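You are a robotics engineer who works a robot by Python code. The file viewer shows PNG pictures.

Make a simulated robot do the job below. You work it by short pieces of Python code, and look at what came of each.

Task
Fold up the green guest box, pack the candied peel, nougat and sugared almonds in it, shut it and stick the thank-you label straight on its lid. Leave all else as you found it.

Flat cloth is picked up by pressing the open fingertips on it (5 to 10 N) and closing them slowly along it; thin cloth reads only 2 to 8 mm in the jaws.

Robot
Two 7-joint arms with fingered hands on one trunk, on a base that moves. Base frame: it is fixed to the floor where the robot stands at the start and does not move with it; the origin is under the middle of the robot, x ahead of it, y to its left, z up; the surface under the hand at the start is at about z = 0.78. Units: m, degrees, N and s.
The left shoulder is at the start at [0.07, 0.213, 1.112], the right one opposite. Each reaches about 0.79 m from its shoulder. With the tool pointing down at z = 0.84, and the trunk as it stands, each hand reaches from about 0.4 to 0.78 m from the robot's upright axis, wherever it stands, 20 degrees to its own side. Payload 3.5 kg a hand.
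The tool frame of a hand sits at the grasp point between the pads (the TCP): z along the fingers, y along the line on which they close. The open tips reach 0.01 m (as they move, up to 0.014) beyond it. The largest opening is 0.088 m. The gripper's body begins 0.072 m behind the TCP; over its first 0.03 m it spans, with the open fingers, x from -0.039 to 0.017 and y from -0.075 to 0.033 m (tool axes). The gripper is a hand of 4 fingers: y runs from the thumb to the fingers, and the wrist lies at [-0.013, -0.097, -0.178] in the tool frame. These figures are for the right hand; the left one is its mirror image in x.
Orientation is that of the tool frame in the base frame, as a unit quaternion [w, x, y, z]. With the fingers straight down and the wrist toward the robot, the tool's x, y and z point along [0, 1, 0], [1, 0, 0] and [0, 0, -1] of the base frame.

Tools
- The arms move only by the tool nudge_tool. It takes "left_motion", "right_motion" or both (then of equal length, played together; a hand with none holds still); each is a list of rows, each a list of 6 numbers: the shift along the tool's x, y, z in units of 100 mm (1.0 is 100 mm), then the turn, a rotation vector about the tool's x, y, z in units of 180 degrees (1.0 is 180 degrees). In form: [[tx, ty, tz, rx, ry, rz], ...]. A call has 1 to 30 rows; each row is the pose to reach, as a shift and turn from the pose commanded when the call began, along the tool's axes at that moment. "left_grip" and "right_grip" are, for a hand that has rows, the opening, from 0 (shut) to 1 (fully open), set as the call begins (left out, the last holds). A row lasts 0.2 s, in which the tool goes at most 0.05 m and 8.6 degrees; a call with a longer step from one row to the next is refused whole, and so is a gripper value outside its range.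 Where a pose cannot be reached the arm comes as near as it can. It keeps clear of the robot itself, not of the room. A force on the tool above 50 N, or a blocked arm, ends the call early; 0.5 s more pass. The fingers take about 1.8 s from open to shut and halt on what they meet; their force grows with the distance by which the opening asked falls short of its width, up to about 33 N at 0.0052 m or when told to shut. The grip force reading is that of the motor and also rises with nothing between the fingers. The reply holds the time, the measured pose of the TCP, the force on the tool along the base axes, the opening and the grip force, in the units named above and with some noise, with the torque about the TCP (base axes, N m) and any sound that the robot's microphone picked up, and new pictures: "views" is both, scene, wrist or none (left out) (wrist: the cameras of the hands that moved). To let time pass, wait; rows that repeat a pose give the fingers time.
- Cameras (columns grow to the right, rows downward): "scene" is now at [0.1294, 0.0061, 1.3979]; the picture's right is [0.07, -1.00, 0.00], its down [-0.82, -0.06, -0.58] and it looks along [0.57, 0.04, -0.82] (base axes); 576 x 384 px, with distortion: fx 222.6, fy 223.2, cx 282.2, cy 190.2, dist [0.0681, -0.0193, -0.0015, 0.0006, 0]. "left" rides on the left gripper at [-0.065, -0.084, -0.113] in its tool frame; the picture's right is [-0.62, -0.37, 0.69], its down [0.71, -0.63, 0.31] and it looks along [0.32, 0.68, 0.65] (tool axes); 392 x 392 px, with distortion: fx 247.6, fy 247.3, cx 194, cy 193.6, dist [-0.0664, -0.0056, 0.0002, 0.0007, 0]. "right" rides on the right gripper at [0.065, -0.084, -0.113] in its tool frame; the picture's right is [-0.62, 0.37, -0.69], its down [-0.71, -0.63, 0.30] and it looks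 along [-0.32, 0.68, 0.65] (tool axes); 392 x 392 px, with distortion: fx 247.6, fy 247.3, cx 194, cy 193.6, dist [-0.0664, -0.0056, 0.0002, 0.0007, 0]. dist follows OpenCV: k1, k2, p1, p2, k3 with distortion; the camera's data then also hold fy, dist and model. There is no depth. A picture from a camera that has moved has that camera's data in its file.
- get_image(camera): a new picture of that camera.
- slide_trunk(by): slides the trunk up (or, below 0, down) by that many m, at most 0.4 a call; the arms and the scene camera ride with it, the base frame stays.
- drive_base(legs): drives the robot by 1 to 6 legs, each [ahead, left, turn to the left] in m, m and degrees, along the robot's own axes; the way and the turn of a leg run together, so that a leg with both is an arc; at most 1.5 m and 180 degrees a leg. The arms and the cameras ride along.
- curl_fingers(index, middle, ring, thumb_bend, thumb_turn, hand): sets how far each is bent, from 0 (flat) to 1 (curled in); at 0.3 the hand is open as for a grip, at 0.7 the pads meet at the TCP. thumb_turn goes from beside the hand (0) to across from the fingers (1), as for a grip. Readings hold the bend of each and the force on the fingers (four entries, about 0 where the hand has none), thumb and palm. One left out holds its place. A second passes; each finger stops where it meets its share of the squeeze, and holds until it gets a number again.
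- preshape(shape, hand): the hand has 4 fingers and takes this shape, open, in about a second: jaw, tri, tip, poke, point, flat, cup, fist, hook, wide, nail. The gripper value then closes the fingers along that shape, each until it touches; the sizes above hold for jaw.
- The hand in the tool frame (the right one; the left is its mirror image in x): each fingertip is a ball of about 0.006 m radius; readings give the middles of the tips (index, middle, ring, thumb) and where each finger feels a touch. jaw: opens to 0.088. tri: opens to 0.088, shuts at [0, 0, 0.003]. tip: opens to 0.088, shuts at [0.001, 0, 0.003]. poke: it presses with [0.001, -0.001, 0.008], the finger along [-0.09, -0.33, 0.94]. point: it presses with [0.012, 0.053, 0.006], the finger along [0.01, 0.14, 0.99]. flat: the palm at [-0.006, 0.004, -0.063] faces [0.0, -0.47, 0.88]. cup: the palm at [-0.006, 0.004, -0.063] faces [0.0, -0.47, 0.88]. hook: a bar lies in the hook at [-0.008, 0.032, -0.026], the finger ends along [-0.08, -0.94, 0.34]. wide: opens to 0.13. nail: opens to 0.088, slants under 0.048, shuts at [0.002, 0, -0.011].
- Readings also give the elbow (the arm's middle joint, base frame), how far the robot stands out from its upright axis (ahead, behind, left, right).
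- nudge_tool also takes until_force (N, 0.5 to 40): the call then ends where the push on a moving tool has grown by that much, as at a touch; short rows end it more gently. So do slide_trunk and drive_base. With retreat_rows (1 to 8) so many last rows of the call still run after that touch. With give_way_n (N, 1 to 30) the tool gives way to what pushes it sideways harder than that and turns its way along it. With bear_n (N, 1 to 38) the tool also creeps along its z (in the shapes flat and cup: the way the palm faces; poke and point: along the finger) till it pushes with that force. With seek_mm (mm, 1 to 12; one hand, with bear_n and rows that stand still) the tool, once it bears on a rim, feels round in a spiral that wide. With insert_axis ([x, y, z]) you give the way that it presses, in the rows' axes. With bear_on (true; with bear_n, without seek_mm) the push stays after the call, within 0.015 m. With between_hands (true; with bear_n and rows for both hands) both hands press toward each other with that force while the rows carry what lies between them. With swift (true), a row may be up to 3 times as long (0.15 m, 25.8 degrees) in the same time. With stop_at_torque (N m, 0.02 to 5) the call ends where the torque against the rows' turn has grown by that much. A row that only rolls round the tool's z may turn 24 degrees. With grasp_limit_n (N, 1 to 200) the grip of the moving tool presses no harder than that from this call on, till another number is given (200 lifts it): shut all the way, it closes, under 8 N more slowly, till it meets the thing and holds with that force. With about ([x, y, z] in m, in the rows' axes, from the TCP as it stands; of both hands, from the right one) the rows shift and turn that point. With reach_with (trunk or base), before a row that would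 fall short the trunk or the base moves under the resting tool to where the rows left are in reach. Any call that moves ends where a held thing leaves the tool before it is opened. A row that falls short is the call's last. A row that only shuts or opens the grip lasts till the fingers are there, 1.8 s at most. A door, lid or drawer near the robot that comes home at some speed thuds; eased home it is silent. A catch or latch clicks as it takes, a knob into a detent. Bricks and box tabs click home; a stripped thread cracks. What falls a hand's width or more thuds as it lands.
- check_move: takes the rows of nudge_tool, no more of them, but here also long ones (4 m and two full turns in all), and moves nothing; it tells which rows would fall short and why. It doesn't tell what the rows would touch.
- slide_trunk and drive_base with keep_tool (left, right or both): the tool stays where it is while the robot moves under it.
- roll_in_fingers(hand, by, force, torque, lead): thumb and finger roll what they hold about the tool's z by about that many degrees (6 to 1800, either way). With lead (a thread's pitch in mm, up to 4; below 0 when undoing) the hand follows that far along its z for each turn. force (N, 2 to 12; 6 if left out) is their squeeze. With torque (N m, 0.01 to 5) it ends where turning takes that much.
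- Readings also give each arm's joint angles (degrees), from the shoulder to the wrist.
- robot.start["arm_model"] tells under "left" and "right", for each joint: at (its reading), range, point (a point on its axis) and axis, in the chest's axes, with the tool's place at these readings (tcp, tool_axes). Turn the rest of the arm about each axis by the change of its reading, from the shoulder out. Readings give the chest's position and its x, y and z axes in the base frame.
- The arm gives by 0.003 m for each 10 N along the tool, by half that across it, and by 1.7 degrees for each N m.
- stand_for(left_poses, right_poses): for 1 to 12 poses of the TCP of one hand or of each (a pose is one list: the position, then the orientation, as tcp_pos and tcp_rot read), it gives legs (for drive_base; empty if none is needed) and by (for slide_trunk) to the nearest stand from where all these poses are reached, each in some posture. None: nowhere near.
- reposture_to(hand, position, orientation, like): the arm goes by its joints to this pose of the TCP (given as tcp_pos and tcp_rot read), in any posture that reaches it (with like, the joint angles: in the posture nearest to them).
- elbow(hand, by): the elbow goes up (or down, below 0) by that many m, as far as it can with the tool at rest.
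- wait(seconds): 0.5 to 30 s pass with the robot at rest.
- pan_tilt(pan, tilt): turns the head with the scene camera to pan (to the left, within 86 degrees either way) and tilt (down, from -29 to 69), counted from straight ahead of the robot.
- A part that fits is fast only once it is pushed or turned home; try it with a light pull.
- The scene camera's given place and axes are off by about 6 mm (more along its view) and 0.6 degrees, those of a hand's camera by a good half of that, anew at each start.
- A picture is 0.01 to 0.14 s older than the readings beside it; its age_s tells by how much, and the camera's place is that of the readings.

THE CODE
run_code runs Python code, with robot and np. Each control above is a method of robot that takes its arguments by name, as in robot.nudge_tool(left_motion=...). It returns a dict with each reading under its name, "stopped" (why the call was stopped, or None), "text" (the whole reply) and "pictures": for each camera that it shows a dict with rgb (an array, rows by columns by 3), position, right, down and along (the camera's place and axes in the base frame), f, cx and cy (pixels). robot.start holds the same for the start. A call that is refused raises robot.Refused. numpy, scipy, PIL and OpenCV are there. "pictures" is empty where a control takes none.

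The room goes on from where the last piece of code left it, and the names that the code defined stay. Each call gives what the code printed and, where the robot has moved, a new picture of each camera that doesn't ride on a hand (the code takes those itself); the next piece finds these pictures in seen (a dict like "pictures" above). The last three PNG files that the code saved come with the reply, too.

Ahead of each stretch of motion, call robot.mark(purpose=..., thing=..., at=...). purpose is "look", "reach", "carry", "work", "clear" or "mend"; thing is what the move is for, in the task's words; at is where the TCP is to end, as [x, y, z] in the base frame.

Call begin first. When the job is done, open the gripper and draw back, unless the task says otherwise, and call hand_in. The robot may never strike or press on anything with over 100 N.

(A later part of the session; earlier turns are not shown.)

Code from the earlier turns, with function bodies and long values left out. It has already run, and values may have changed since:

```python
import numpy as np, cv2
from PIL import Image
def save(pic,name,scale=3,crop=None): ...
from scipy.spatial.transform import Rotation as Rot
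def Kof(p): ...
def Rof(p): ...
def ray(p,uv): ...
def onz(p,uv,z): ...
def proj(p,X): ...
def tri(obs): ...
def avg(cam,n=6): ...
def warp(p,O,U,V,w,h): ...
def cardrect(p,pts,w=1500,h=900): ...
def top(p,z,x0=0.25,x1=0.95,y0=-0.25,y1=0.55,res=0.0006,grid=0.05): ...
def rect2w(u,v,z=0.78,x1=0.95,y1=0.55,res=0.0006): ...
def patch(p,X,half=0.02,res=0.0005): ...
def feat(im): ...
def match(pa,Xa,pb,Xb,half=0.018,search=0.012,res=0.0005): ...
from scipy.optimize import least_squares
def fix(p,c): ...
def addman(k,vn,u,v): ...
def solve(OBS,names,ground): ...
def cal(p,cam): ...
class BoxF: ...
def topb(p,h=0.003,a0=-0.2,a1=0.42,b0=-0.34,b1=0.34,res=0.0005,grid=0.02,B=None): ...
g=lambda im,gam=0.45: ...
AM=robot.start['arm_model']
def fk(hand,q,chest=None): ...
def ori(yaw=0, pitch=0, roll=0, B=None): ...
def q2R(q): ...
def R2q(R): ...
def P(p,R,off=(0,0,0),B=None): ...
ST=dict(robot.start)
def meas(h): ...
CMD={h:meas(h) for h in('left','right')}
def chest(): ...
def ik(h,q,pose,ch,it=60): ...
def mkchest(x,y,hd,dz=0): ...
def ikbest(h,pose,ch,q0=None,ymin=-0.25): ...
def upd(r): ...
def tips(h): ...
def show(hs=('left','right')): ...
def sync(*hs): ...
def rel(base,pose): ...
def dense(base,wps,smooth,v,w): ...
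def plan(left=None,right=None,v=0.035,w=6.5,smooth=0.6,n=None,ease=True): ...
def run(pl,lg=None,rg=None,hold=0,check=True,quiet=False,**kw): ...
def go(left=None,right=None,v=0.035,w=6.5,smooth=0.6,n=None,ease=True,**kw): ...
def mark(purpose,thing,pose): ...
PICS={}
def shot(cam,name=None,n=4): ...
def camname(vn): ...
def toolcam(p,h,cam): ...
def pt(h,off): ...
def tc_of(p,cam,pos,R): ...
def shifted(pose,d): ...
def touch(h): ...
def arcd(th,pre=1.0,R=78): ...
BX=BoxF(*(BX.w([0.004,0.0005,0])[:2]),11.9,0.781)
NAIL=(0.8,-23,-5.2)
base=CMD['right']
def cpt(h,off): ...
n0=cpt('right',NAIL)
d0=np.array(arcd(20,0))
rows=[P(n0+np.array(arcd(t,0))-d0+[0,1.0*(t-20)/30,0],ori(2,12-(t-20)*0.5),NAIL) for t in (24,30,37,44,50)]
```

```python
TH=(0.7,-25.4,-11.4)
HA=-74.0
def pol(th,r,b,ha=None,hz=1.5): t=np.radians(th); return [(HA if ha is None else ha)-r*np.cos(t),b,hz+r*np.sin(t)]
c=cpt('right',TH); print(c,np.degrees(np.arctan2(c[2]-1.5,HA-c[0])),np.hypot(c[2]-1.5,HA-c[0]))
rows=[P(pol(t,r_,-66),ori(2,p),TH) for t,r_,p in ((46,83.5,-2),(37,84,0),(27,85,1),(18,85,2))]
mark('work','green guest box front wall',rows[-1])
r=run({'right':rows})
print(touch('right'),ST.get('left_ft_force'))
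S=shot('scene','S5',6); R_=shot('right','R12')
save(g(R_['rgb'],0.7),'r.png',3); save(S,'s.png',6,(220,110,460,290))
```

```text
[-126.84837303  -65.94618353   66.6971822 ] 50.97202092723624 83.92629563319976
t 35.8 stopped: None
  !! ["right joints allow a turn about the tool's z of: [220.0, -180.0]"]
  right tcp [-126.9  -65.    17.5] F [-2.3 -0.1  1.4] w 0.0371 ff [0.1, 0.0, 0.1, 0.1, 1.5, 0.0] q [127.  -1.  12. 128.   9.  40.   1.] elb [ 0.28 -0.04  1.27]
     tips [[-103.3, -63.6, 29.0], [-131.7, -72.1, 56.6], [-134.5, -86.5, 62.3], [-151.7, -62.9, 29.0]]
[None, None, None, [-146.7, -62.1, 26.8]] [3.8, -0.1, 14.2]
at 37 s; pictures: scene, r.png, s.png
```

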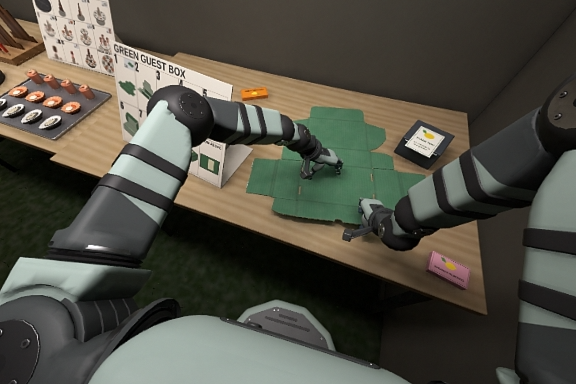

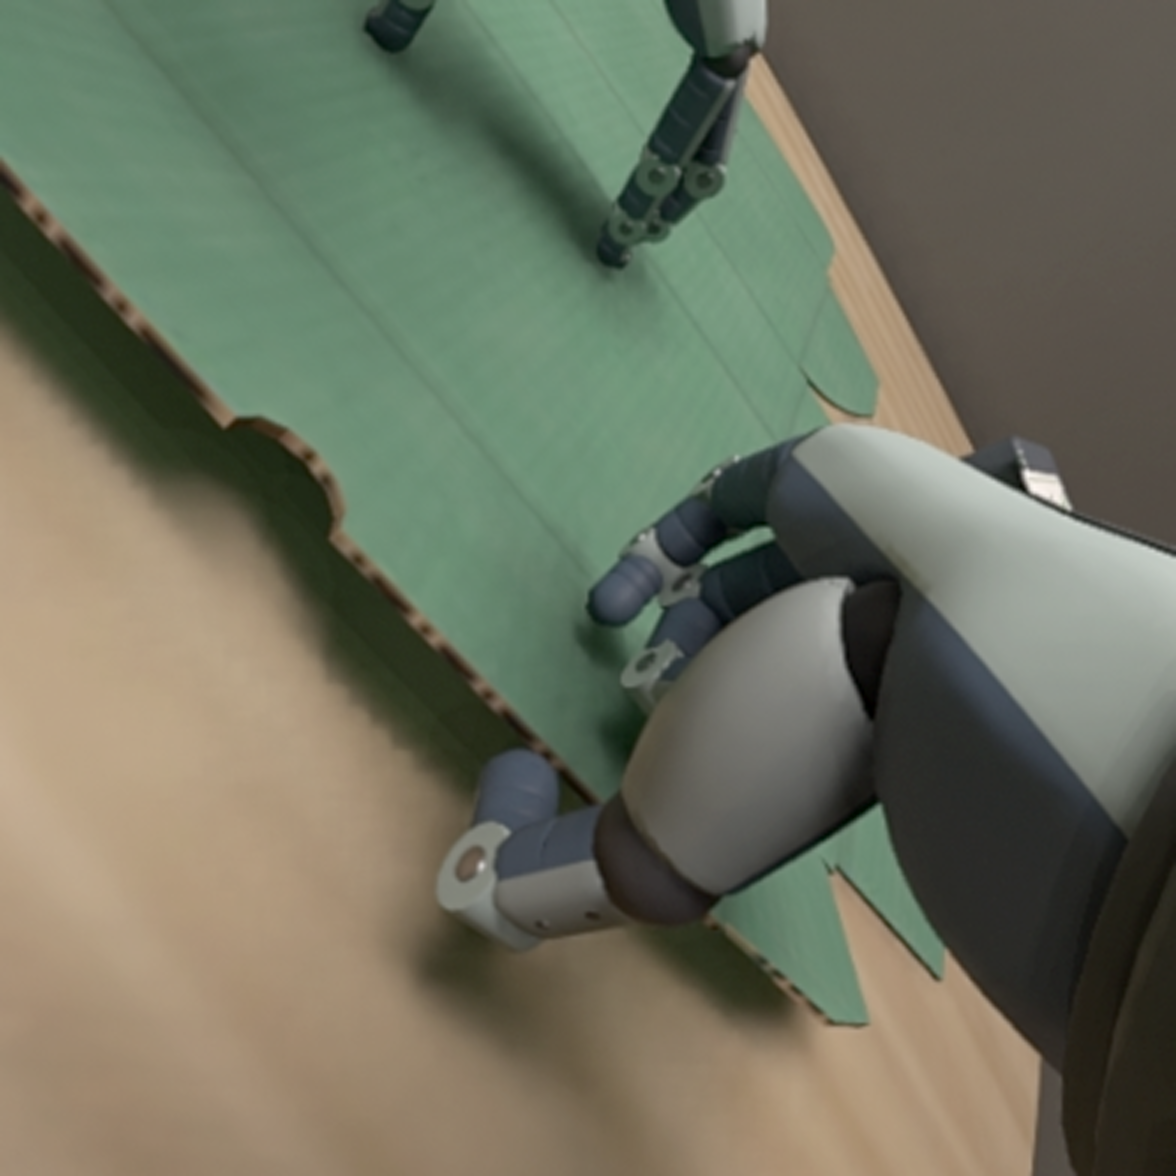

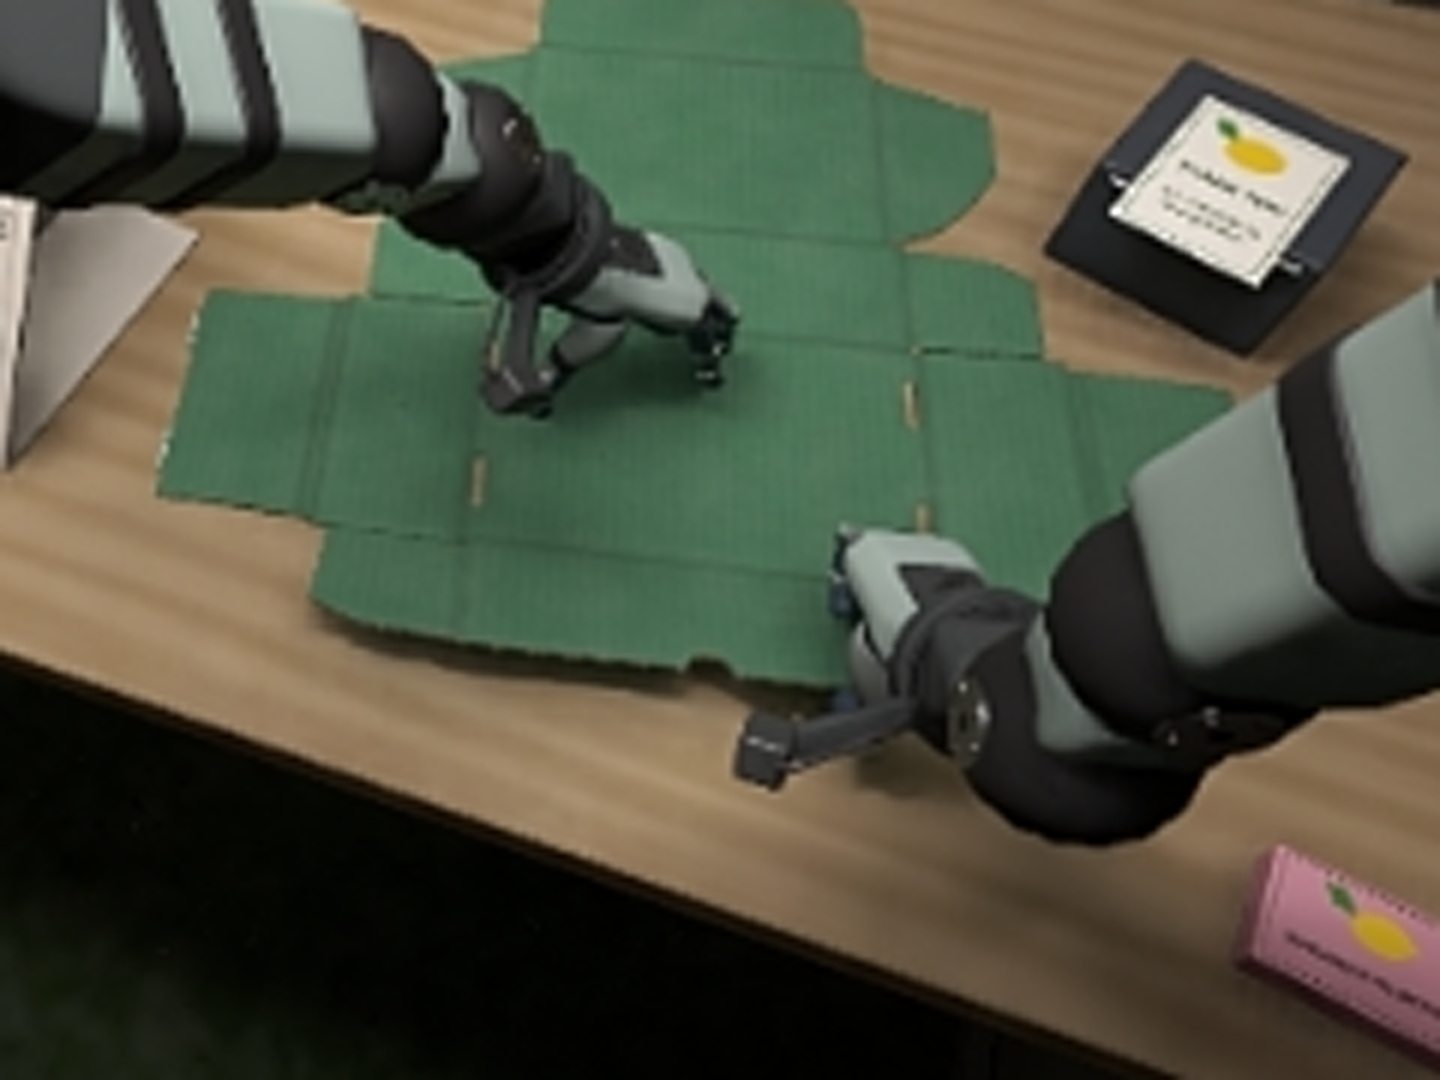

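```python
ANG=dict(front=0,back=0,lid=0,tuck=0,wingL=0,wingR=0,eFL=0,eFR=0,eBL=0,eBR=0,sideL=0,sideR=0,s1L=0,s1R=0,s2L=0,s2R=0)
def hinge(T,p,ax,deg):
    M=np.eye(4); R=Rot.from_rotvec(np.array(ax,float)*np.radians(deg)).as_matrix(); p=np.array(p,float)
    M[:3,:3]=R; M[:3,3]=p-R@p; return T@M
HZ=1.5
def frames(A):
    I=np.eye(4); T={'base':I}
    T['front']=hinge(I,[-77,0,HZ],[0,1,0],A['front']); T['back']=hinge(I,[77,0,HZ],[0,-1,0],A['back'])
    T['lid']=hinge(T['back'],[156,0,HZ],[0,-1,0],A['lid']); T['tuck']=hinge(T['lid'],[305,0,HZ],[0,-1,0],A['tuck'])
    for S,sg in(('L',1),('R',-1)):
        T['wing'+S]=hinge(T['lid'],[0,109*sg,HZ],[sg,0,0],A['wing'+S])
        T['eF'+S]=hinge(T['front'],[0,117.5*sg,HZ],[sg,0,0],A['eF'+S]); T['eB'+S]=hinge(T['back'],[0,117.5*sg,HZ],[sg,0,0],A['eB'+S])
        T['side'+S]=hinge(I,[0,120*sg,HZ],[sg,0,0],A['side'+S]); T['s1'+S]=hinge(T['side'+S],[0,198*sg,HZ],[sg,0,0],A['s1'+S]); T['s2'+S]=hinge(T['s1'+S],[0,205.5*sg,HZ],[sg,0,0],A['s2'+S])
    return T
POLY={'base':[(-77,-120),(77,-120),(77,120),(-77,120)],
'front':[(-77,-117.5),(-77,117.5),(-155,117.5),(-155,11),(-147,7.5),(-144,0),(-147,-7.5),(-155,-11),(-155,-117.5)],
'back':[(77,-117.5),(77,117.5),(156,117.5),(156,-117.5)],'lid':[(156,-109),(156,109),(305,109),(305,-109)],
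'tuck':[(305,-104),(305,104),(361,104),(372,99),(376,89),(376,-89),(372,-99),(361,-104)]}
for S,sg in(('L',1),('R',-1)):
    POLY['wing'+S]=[(156+l,sg*(109+s_)) for s_,l in[(0,2),(12,4),(25,11),(42,27),(57,46),(70,66),(70,118),(0,142)]]
    ear=[(0,3),(68,3),(71.5,6),(71.5,59),(45,73),(0,76)]
    POLY['eF'+S]=[(-77-h,sg*(117.5+s_)) for s_,h in ear]; POLY['eB'+S]=[(77+h,sg*(117.5+s_)) for s_,h in ear]
    POLY['side'+S]=[(-77.5,120*sg),(77.5,120*sg),(77.5,198*sg),(-77.5,198*sg)]
    POLY['s1'+S]=[(-73.5,198*sg),(73.5,198*sg),(73.5,205.5*sg),(-73.5,205.5*sg)]
    POLY['s2'+S]=[(-73.5,205.5*sg),(73.5,205.5*sg),(70.5,281*sg),(-70.5,281*sg)]
def mp(k,ab,A=None,z=2.0):
    T=frames(A or ANG)[k]; ab=np.array(ab,float).reshape(-1,2)
    return np.c_[ab,np.full(len(ab),z)]@T[:3,:3].T+T[:3,3]
def overlay(p,cam,A=None,B=None,scale=3,crop=None,gam=0.7,only=None):
    B=B or BX; c=cal(p,cam); im=g(p['rgb'],gam); x0=y0=0
    if crop: im=im[crop[1]:crop[3],crop[0]:crop[2]]; x0,y0=crop[:2]
    im=cv2.resize(im,None,fx=scale,fy=scale,interpolation=cv2.INTER_CUBIC)
    items=[(k,POLY[k]) for k in POLY]+[('base',[(a1,b1*sg),(a2,b1*sg),(a2,b2*sg),(a1,b2*sg)]) for sg in(1,-1) for a1,a2 in((25,56),(-25,-56)) for b1,b2 in((111.5,116.5),)]
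    for k,poly in items:
        if only and k not in only: continue
        X=mp(k,poly+[poly[0]],A)
        X=np.vstack([np.linspace(X[i],X[i+1],max(2,int(np.linalg.norm(X[i+1]-X[i])/4))) for i in range(len(X)-1)])
        uv=proj(c,B.w(X/1000))
        for u,v in uv:
            if u>-500: cv2.circle(im,(int(round((u-x0+.5)*scale-.5)),int(round((v-y0+.5)*scale-.5))),1,(255,40,40) if k not in('base',) else (255,255,0),-1)
    return im
def fit(obs,free,pose=True,A=None,B=None):
    # obs: (pic,cam,panel,(a,b),(u,v))
    A=dict(A or ANG); B=B or BX; cs={id(o[0]):cal(o[0],o[1]) for o in obs}
    def unpack(x):
        A2=dict(A); A2.update({k:x[i] for i,k in enumerate(free)})
        B2=BoxF(*(B.w([x[-3]/1000,x[-2]/1000,0])[:2]),B.ang+x[-1],B.o[2]) if pose else B
        return A2,B2
    def res(x):
        A2,B2=unpack(x)
        return np.concatenate([proj(cs[id(p)],B2.w(mp(k,ab,A2)/1000))[0]-np.array(uv) for p,cam,k,ab,uv in obs]+[(x-x0)*0.003])
    x0=np.array([A[k] for k in free]+([0,0,0] if pose else []),float)
    s=least_squares(res,x0); A2,B2=unpack(s.x)
    print('fit',{k:round(A2[k],1) for k in free},'dpose',s.x[-3:].round(1) if pose else '','res',np.abs(s.fun[:2*len(obs)]).reshape(-1,2).max(1).round(1))
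    return A2,B2
def px(u,v,scale,crop=(0,0)): return ((u+.5)/scale-.5+crop[0],(v+.5)/scale-.5+crop[1])
S=PICS['S5'];cr=(220,110)
obs=[(S,'scene','base',(40.5,-114),px(910,405,6,cr)),(S,'scene','base',(-40.5,114),px(478,480,6,cr)),(S,'scene','s2L',(70.5,281),px(207,290,6,cr)),(S,'scene','s2L',(-70.5,281),px(156,494,6,cr)),
(S,'scene','wingR',(274,-179),px(990,113,6,cr)),(S,'scene','eFL',(-136,189),px(311,598,6,cr)),(S,'scene','front',(-144,0),px(708,656,6,cr)),(PICS['R12'],'right','front',(-155,11),px(233,420,3)),(PICS['R12'],'right','front',(-155,-11),px(345,530,3))]
A2,B2=fit(obs,['front'])
Image.fromarray(overlay(S,'scene',A2,B2,6,(220,110,460,290))).save('s.png');Image.fromarray(overlay(PICS['R12'],'right',A2,B2,3)).save('r.png')
```

```text
fit {'front': np.float64(23.3)} dpose [0.4 0.7 0.6] res [0.2 0.6 0.2 0.7 0.2 1.1 0.7 1.1 0.9]
at 37 s; pictures: s.png, r.png
```

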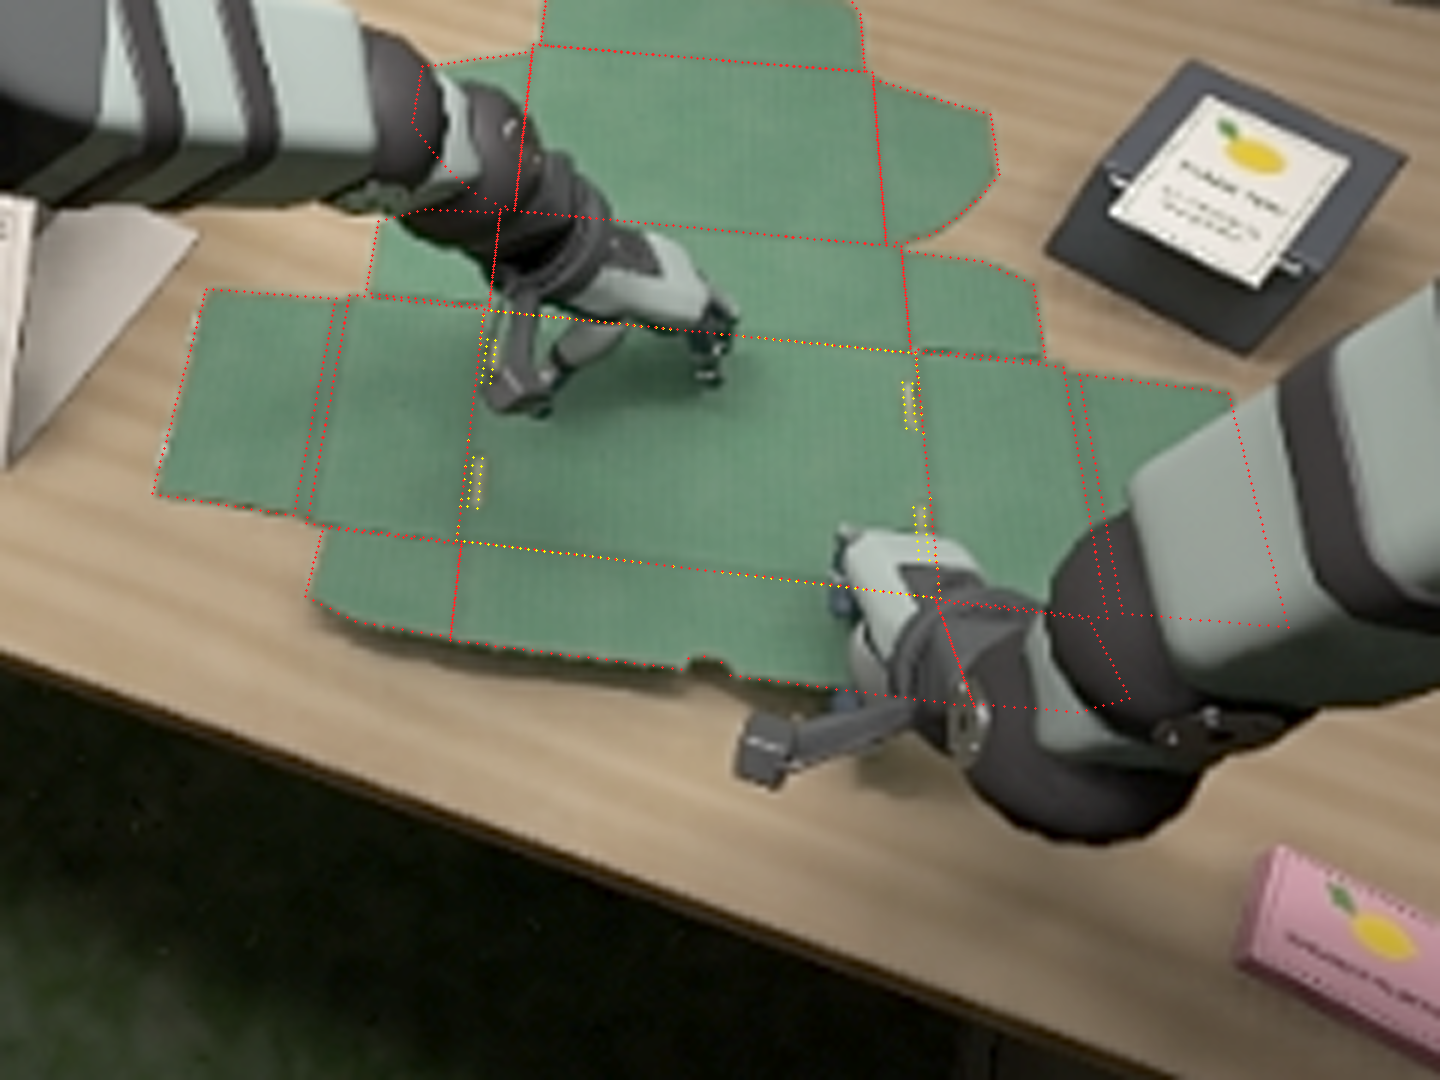

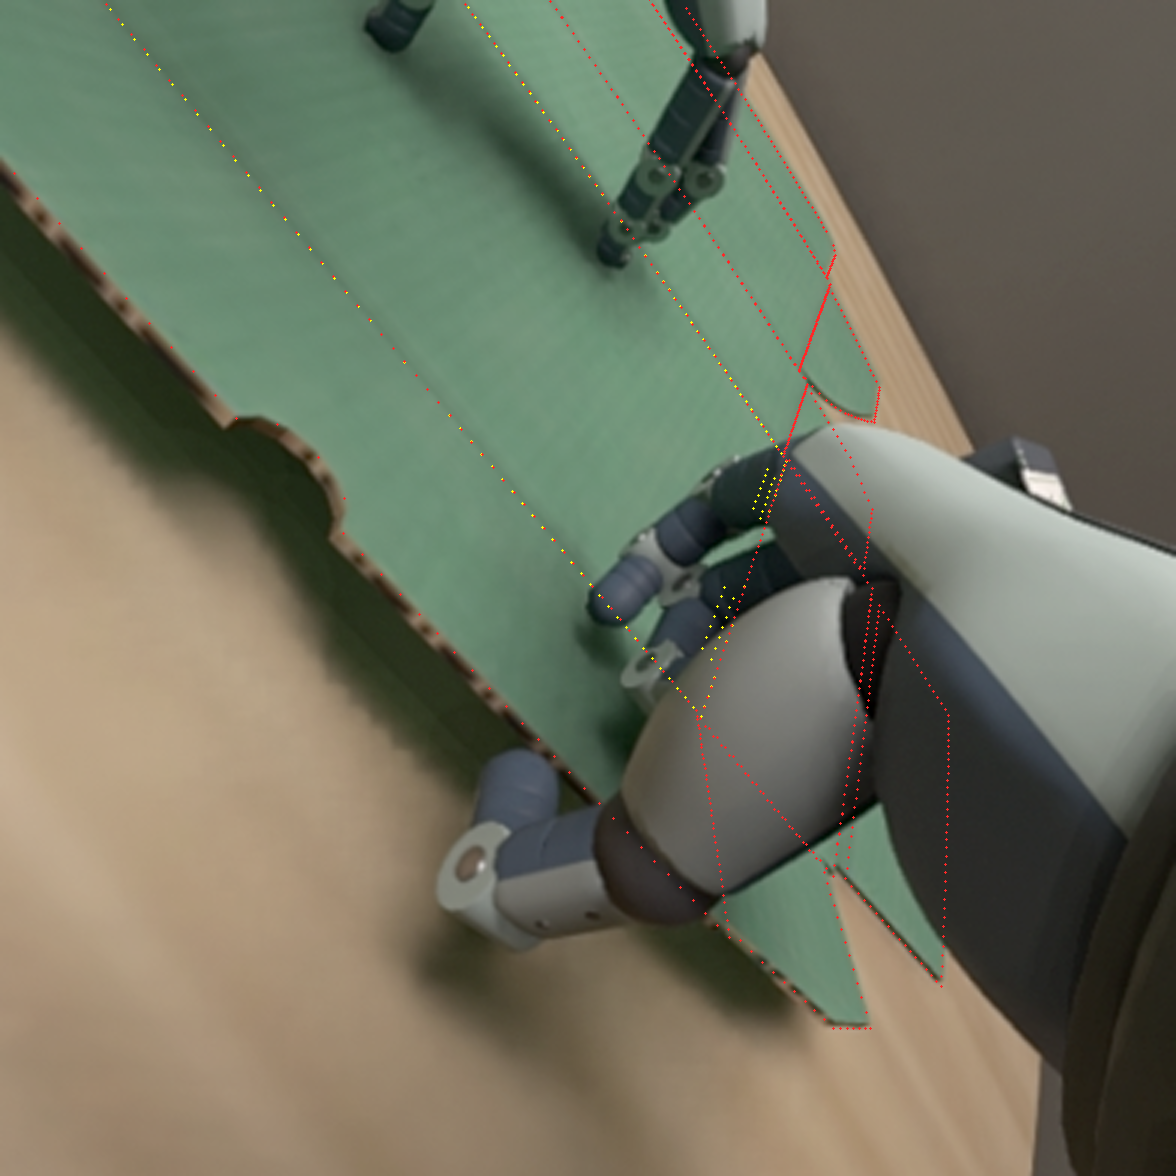

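```python
ANG,BX=A2,B2; HA=-77.0
rows=[P(pol(t,r_,-66),ori(2,p),TH) for t,r_,p in ((12,82,8),(11,72,12),(19,69,12),(33,68,12),(49,68,10),(65,68,8),(81,68,6),(95,68,4),(106,68,3),(112,68,3))]
mark('work','green guest box front wall',rows[-1])
r=run({'right':rows},hold=2)
print(touch('right'),ST.get('right_mean force'),ST.get('left_mean force'),ST['left_finger forces'])
S=shot('scene','S6',3); R_=shot('right','R13',3)
A=dict(ANG,front=118)
Image.fromarray(overlay(R_,'right',A,BX,3)).save('r0.png')
rows=[P(pol(t,r_,-66),ori(2,p),TH) for t,r_,p in ((104,68,3),(90,68,4),(76,70,5),(68,72,5))]
r=run({'right':rows},hold=1)
S=shot('scene','S7',6); R_=shot('right','R14')
A=dict(ANG,front=90)
Image.fromarray(overlay(S,'scene',A,BX,6,(220,110,460,290))).save('s.png');Image.fromarray(overlay(R_,'right',A,BX,3)).save('r.png')
```

```text
t 40.4 stopped: None
  !! ["right joints allow a turn about the tool's z of: [100.0, -240.0]"]
  right tcp [-25.5 -64.5  55.9] F [-3.9  1.1 -0.4] w 0.0373 ff [0.0, 0.0, 0.0, 0.0, 3.5, 0.0] q [128.  -1.  12. 109.   7.  20.  -4.] elb [ 0.27 -0.04  1.27]
     tips [[-2.2, -63.1, 67.8], [-31.0, -71.5, 95.0], [-34.0, -85.9, 100.6], [-52.2, -64.6, 66.5]]
[None, None, None, [-46.3, -67.2, 60.2]] [-4.11, -0.77, 0.23] [2.92, -0.38, 13.77] [0.0, 10.7, 0.0, 0.0, 3.2, 0.0]
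t 43.4 stopped: None
  !! ["right joints allow a turn about the tool's z of: [230.0, -200.0]"]
  right tcp [-74.9 -65.8  60.2] F [-0.1  1.  -0.2] w 0.0357 ff [0.0, 0.0, 0.1, 0.1, 0.0, 0.0] q [133.  -0.  12. 122.   7.  32.  -2.] elb [ 0.26 -0.04  1.29]
     tips [[-52.0, -64.4, 72.8], [-81.7, -73.1, 99.0], [-84.8, -87.5, 104.5], [-101.3, -65.3, 68.9]]
at 45 s; pictures: scene, r0.png, s.png, r.png
```

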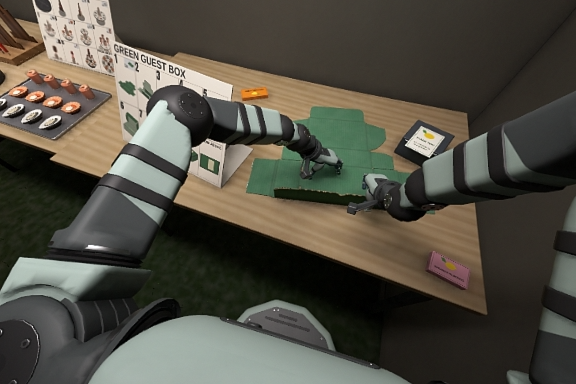

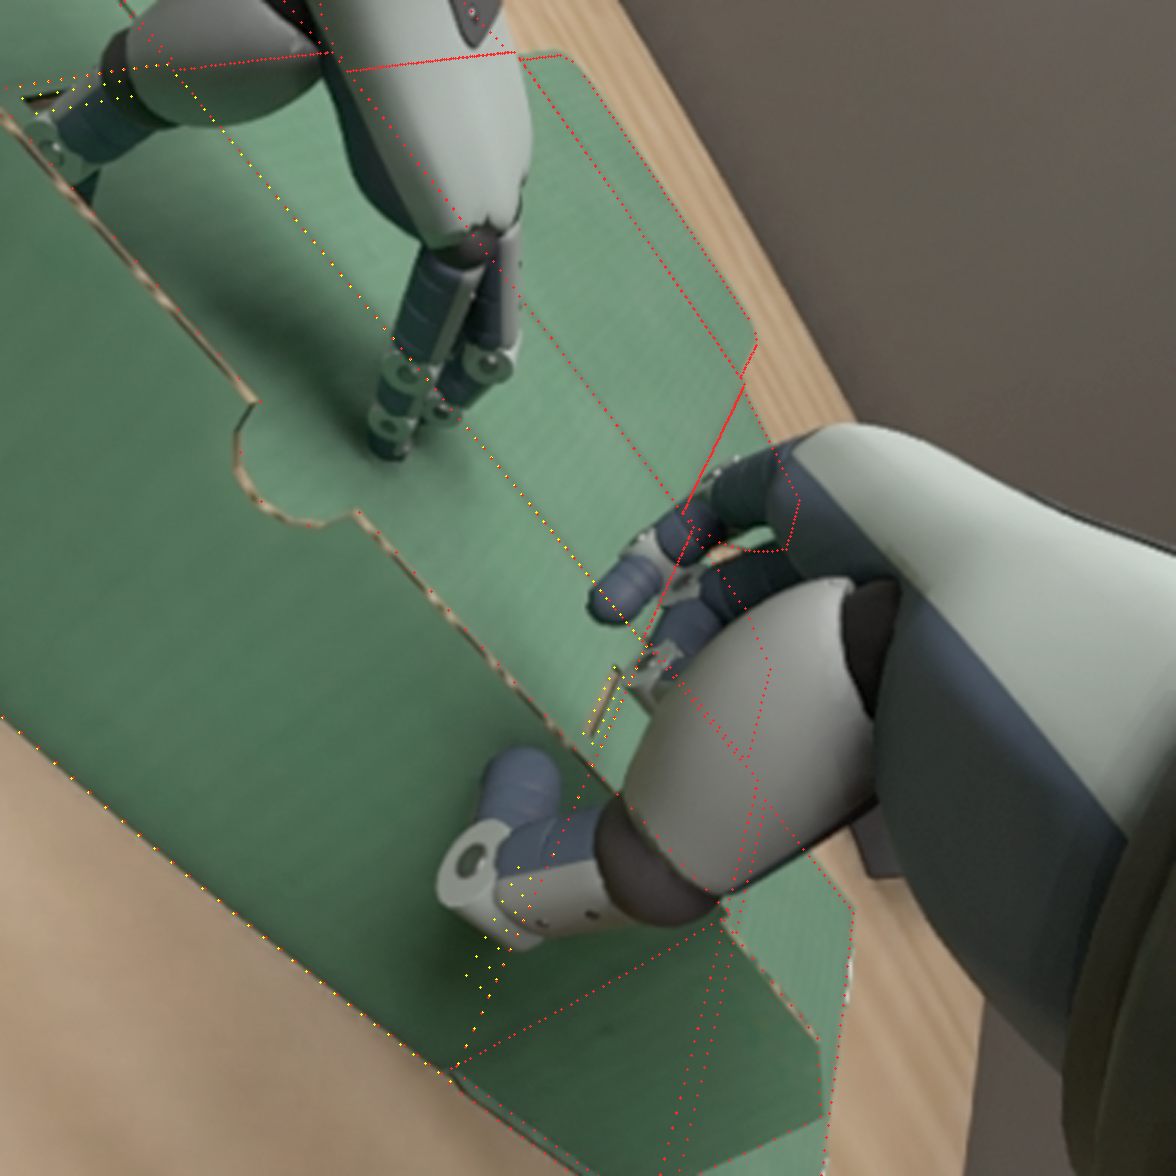

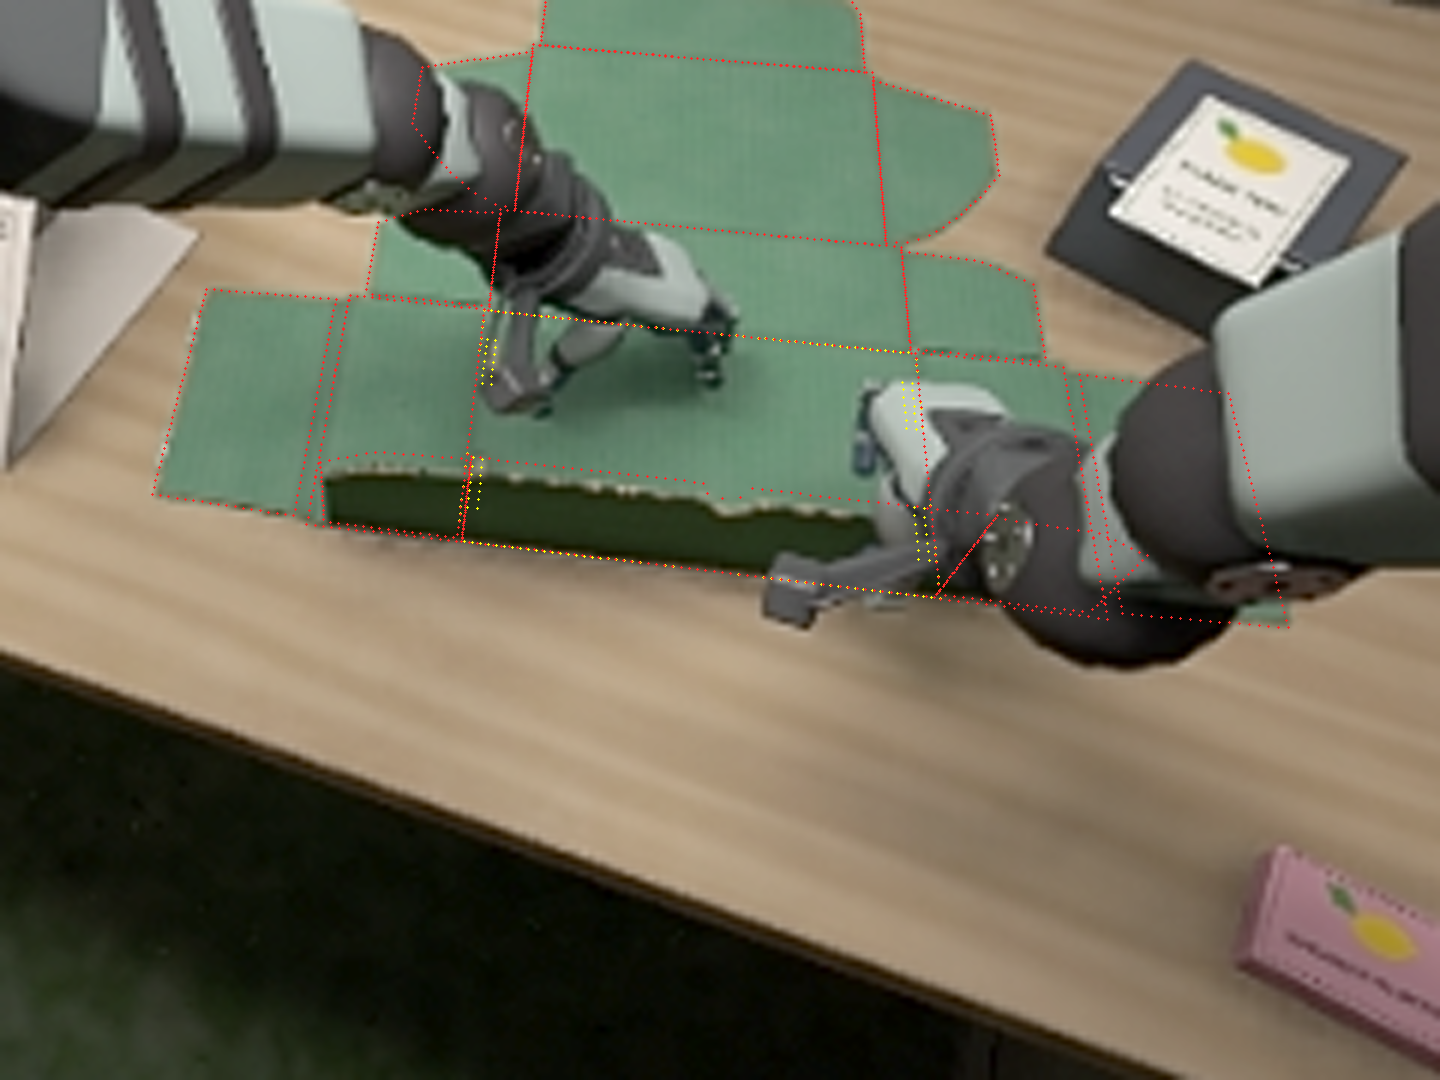

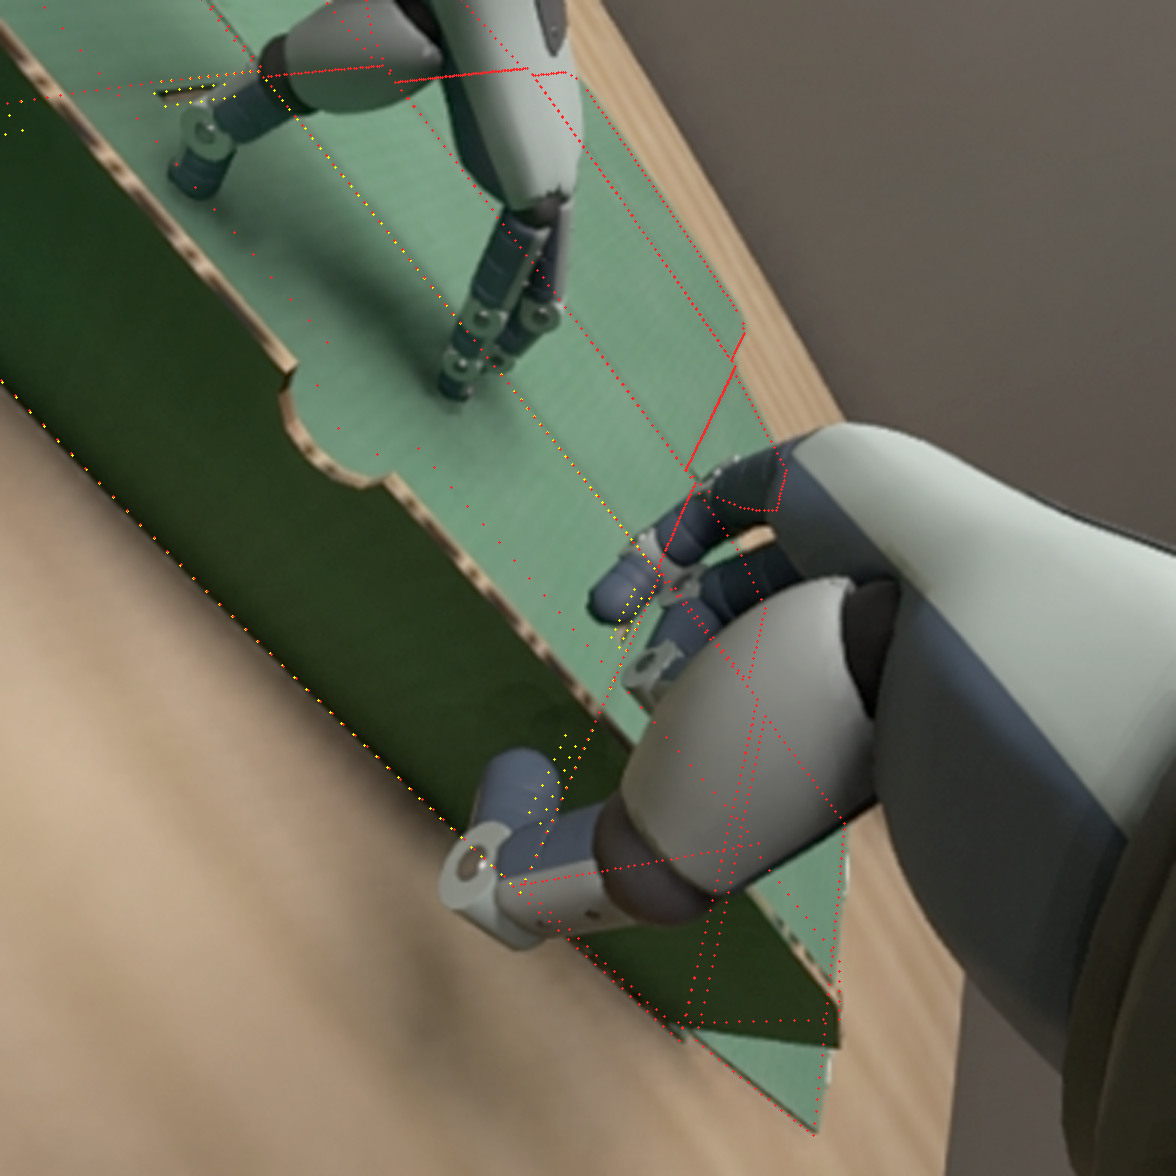

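```python
A2,_=fit([(PICS['R14'],'right','front',(-155,11),px(297,366,3)),(PICS['R14'],'right','front',(-155,-11),px(392,473,3))],['front'],pose=False,A=dict(ANG,front=85))
rest=A2['front']; tgt=118+(90.5-rest)/0.87; print(tgt)
tb=tgt-6
rows=[P(pol(t,r_,-66),ori(2,p),TH) for t,r_,p in ((78,69,5),(94,68,4),(108,68,3),(tb-3,68,2),(tb,68,2),(tb,68,2),(tb,68,2),(tb-8,68,3),(98,68,4),(82,70,5),(73,72,5))]
mark('work','green guest box front wall',rows[4])
r=run({'right':rows},hold=1)
S=shot('scene','S8',6); R_=shot('right','R15')
A=dict(ANG,front=90)
Image.fromarray(overlay(S,'scene',A,BX,6,(220,110,460,290))).save('s.png');Image.fromarray(overlay(R_,'right',A,BX,3)).save('r.png')
```

```text
fit {'front': np.float64(83.9)} dpose  res [1.6 0.4]
125.5860767236769
t 48.1 stopped: None
  !! ["right joints allow a turn about the tool's z of: [200.0, -210.0]"]
  right tcp [-71.1 -65.6  61. ] F [ 0.  -0.3  0. ] w 0.0357 ff [0.0, 0.0, 0.1, 0.1, 0.0, 0.1] q [132.  -0.  12. 121.   7.  31.  -2.] elb [ 0.26 -0.04  1.29]
     tips [[-48.2, -64.2, 73.6], [-77.9, -72.8, 99.8], [-81.0, -87.3, 105.3], [-95.6, -66.3, 69.8]]
at 50 s; pictures: scene, s.png, r.png
```

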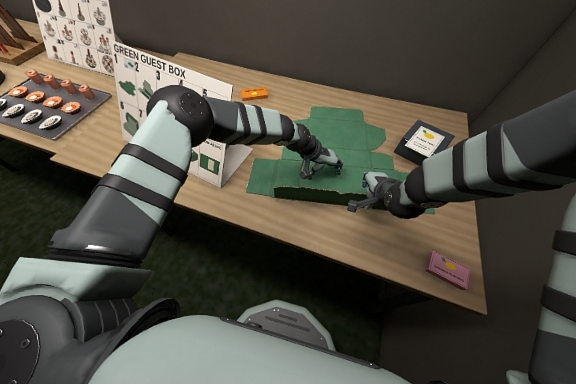

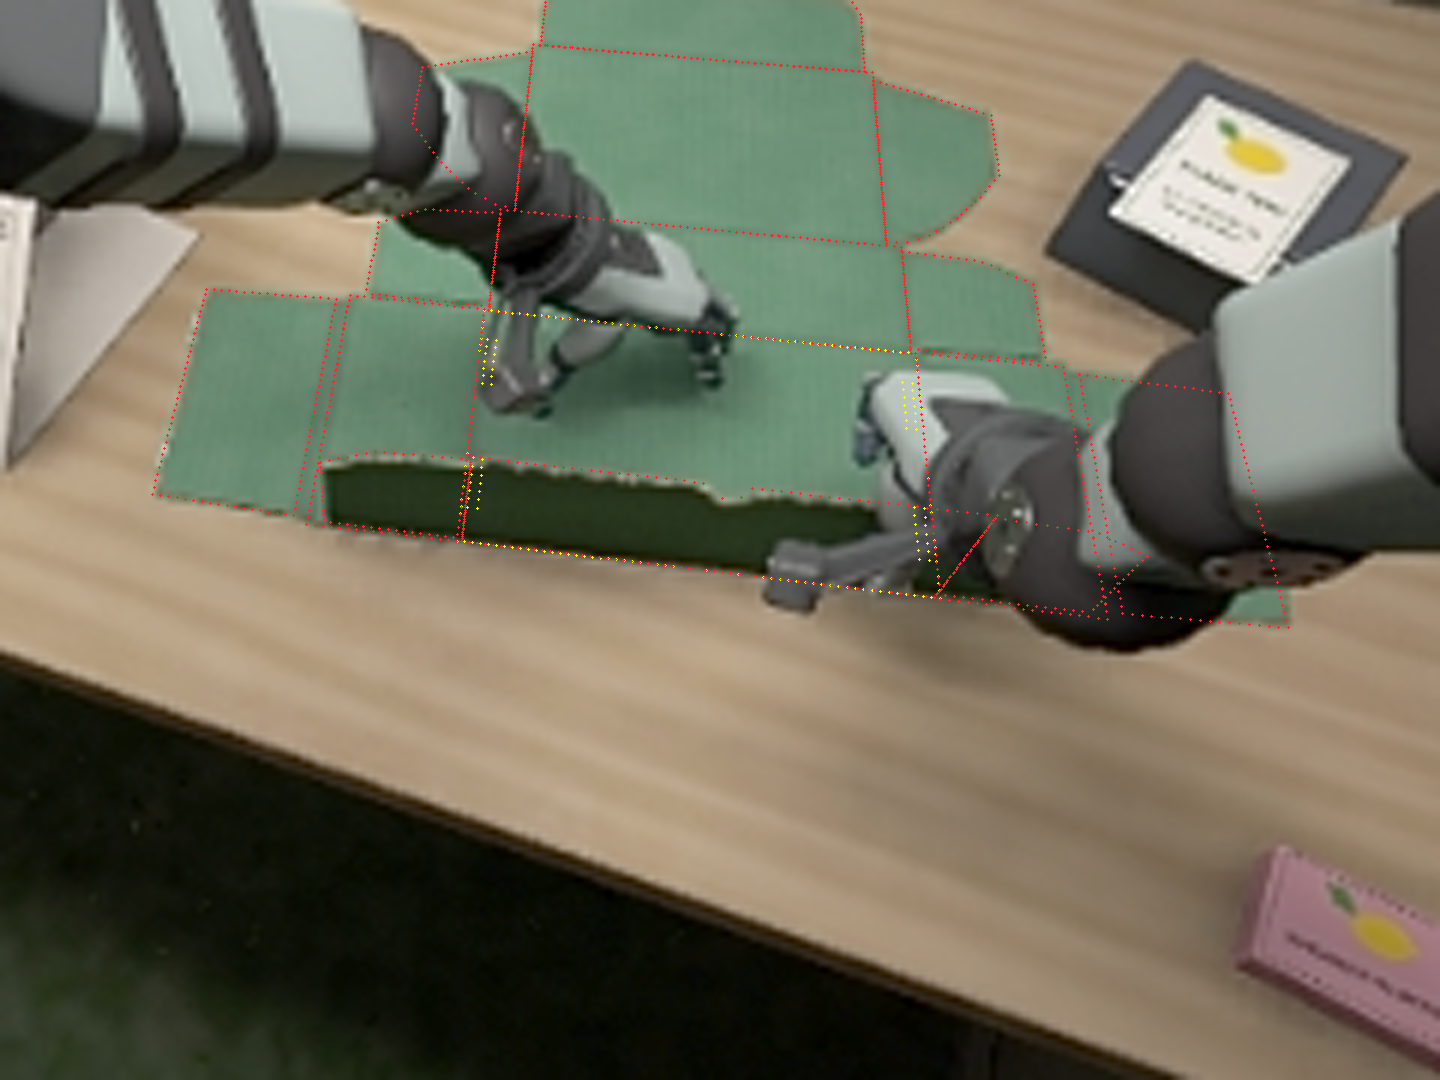

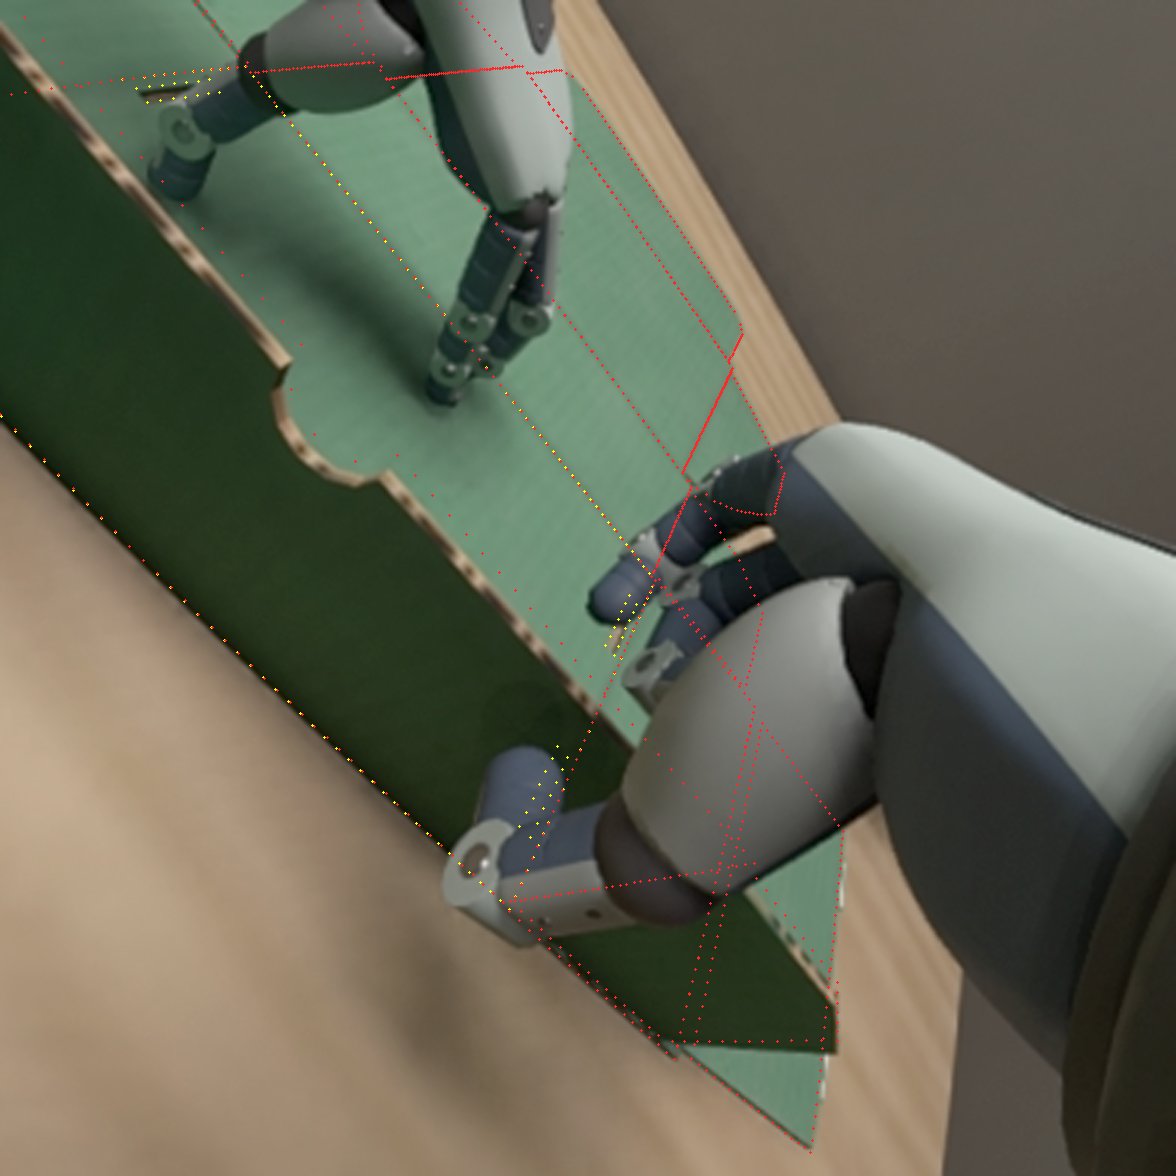

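```python
ANG['front']=87
TH=tuple(np.array(ST['right_fingertips'][3])*1000); print(TH)
def earpt(phi,r,z,fb,sg,ca,off=6.5):
    # fb=-1 front, +1 back ; sg=+1 left, -1 right
    t=np.radians(phi); e=np.array([-fb*np.sin(t),sg*np.cos(t)]); n=np.array([fb*np.cos(t),sg*np.sin(t)])
    c=np.array([ca,sg*117.5])+r*e+off*n
    return [c[0],c[1],z]
def sim(h,rows,pr=True):
    q=ST[h+'_joint angles']; ch=chest(); lo,hi=np.array(AM[h]['range']).T; out=[]
    for pose in rows:
        q,e=ik(h,q,pose,ch); pts=fk(h,q,ch)[2]; out.append((q,e,pts))
    if pr: print(h,'sim: maxerr %.4f'%max(o[1] for o in out),'minmargin',round(min(np.minimum(o[0]-lo,hi-o[0]).min() for o in out)),'elbow y range',round(min(o[2][3,1] for o in out),3),round(max(o[2][3,1] for o in out),3),'end q',q.round())
    return out
wps=[P([-95,-130,68],ori(5,8),TH),P([-92,-165,61],ori(10,8),TH)]+[P(earpt(f,52,60,-1,-1,-79),ori(y,8),TH) for f,y in((5,14),(22,24),(40,36),(58,48),(76,60),(94,72),(110,83),(123,92),(131,97))]
pl=plan(right=wps,v=0.025,w=7.5,smooth=0.4); sim('right',pl['right']); print(len(pl['right']))
mark('work','green guest box front right ear',wps[-1])
r=run(pl,hold=4)
print(touch('right'),ST.get('right_mean force'),ST['stands out'])
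R_=shot('right','R16',2)
Image.fromarray(overlay(R_,'right',dict(ANG,eFR=127),BX,3)).save('r0.png')
wps=[P(earpt(f,52,60,-1,-1,-79),ori(y,8),TH) for f,y in((112,88),(92,78),(74,70))]
r=go(right=wps,v=0.025,w=7.5,smooth=0.4,hold=1)
S=shot('scene','S9',6); R_=shot('right','R17')
A=dict(ANG,eFR=90)
Image.fromarray(overlay(S,'scene',A,BX,6,(220,110,460,290))).save('s.png');Image.fromarray(overlay(R_,'right',A,BX,3)).save('r.png')
```

```text
(np.float64(0.2), np.float64(-23.599999999999998), np.float64(-11.0))
right sim: maxerr 0.0001 minmargin 23 elbow y range -0.149 -0.055 end q [103.  14.   6.  58. -56. -51. -70.]
17
t 55.0 stopped: None
  !! ["right joints allow a turn about the tool's z of: [210.0, -140.0]"]
  right tcp [-36.  -63.7  52.5] F [ 1.3 -0.7  0.3] w 0.037 ff [0.1, 0.1, 0.0, 0.1, 1.0, 0.0] q [104.  13.   4.  60. -57. -49. -71.] elb [ 0.32 -0.1   1.16]
     tips [[-39.2, -41.7, 66.3], [-28.5, -71.9, 91.0], [-13.9, -74.2, 96.4], [-33.4, -90.6, 61.2]]
[None, None, None, [-39.1, -85.9, 54.0]] [0.62, -0.77, 0.38] [0.64, 0.265, 0.309, 0.354]
t 57.4 stopped: None
  !! ["right joints allow a turn about the tool's z of: [330.0, -160.0]"]
  right tcp [ -21.2 -114.1   52.9] F [ 0.7  0.6 -0.2] w 0.0373 ff [0.0, 0.0, 0.0, 0.1, 0.0, 0.0] q [112.  18.  -3.  74. -49. -29. -66.] elb [ 0.31 -0.14  1.19]
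     tips [[-14.1, -93.0, 66.7], [-18.0, -125.0, 91.3], [-5.9, -133.6, 96.7], [-30.9, -139.4, 61.5]]
at 59 s; pictures: scene, r0.png, s.png, r.png
```

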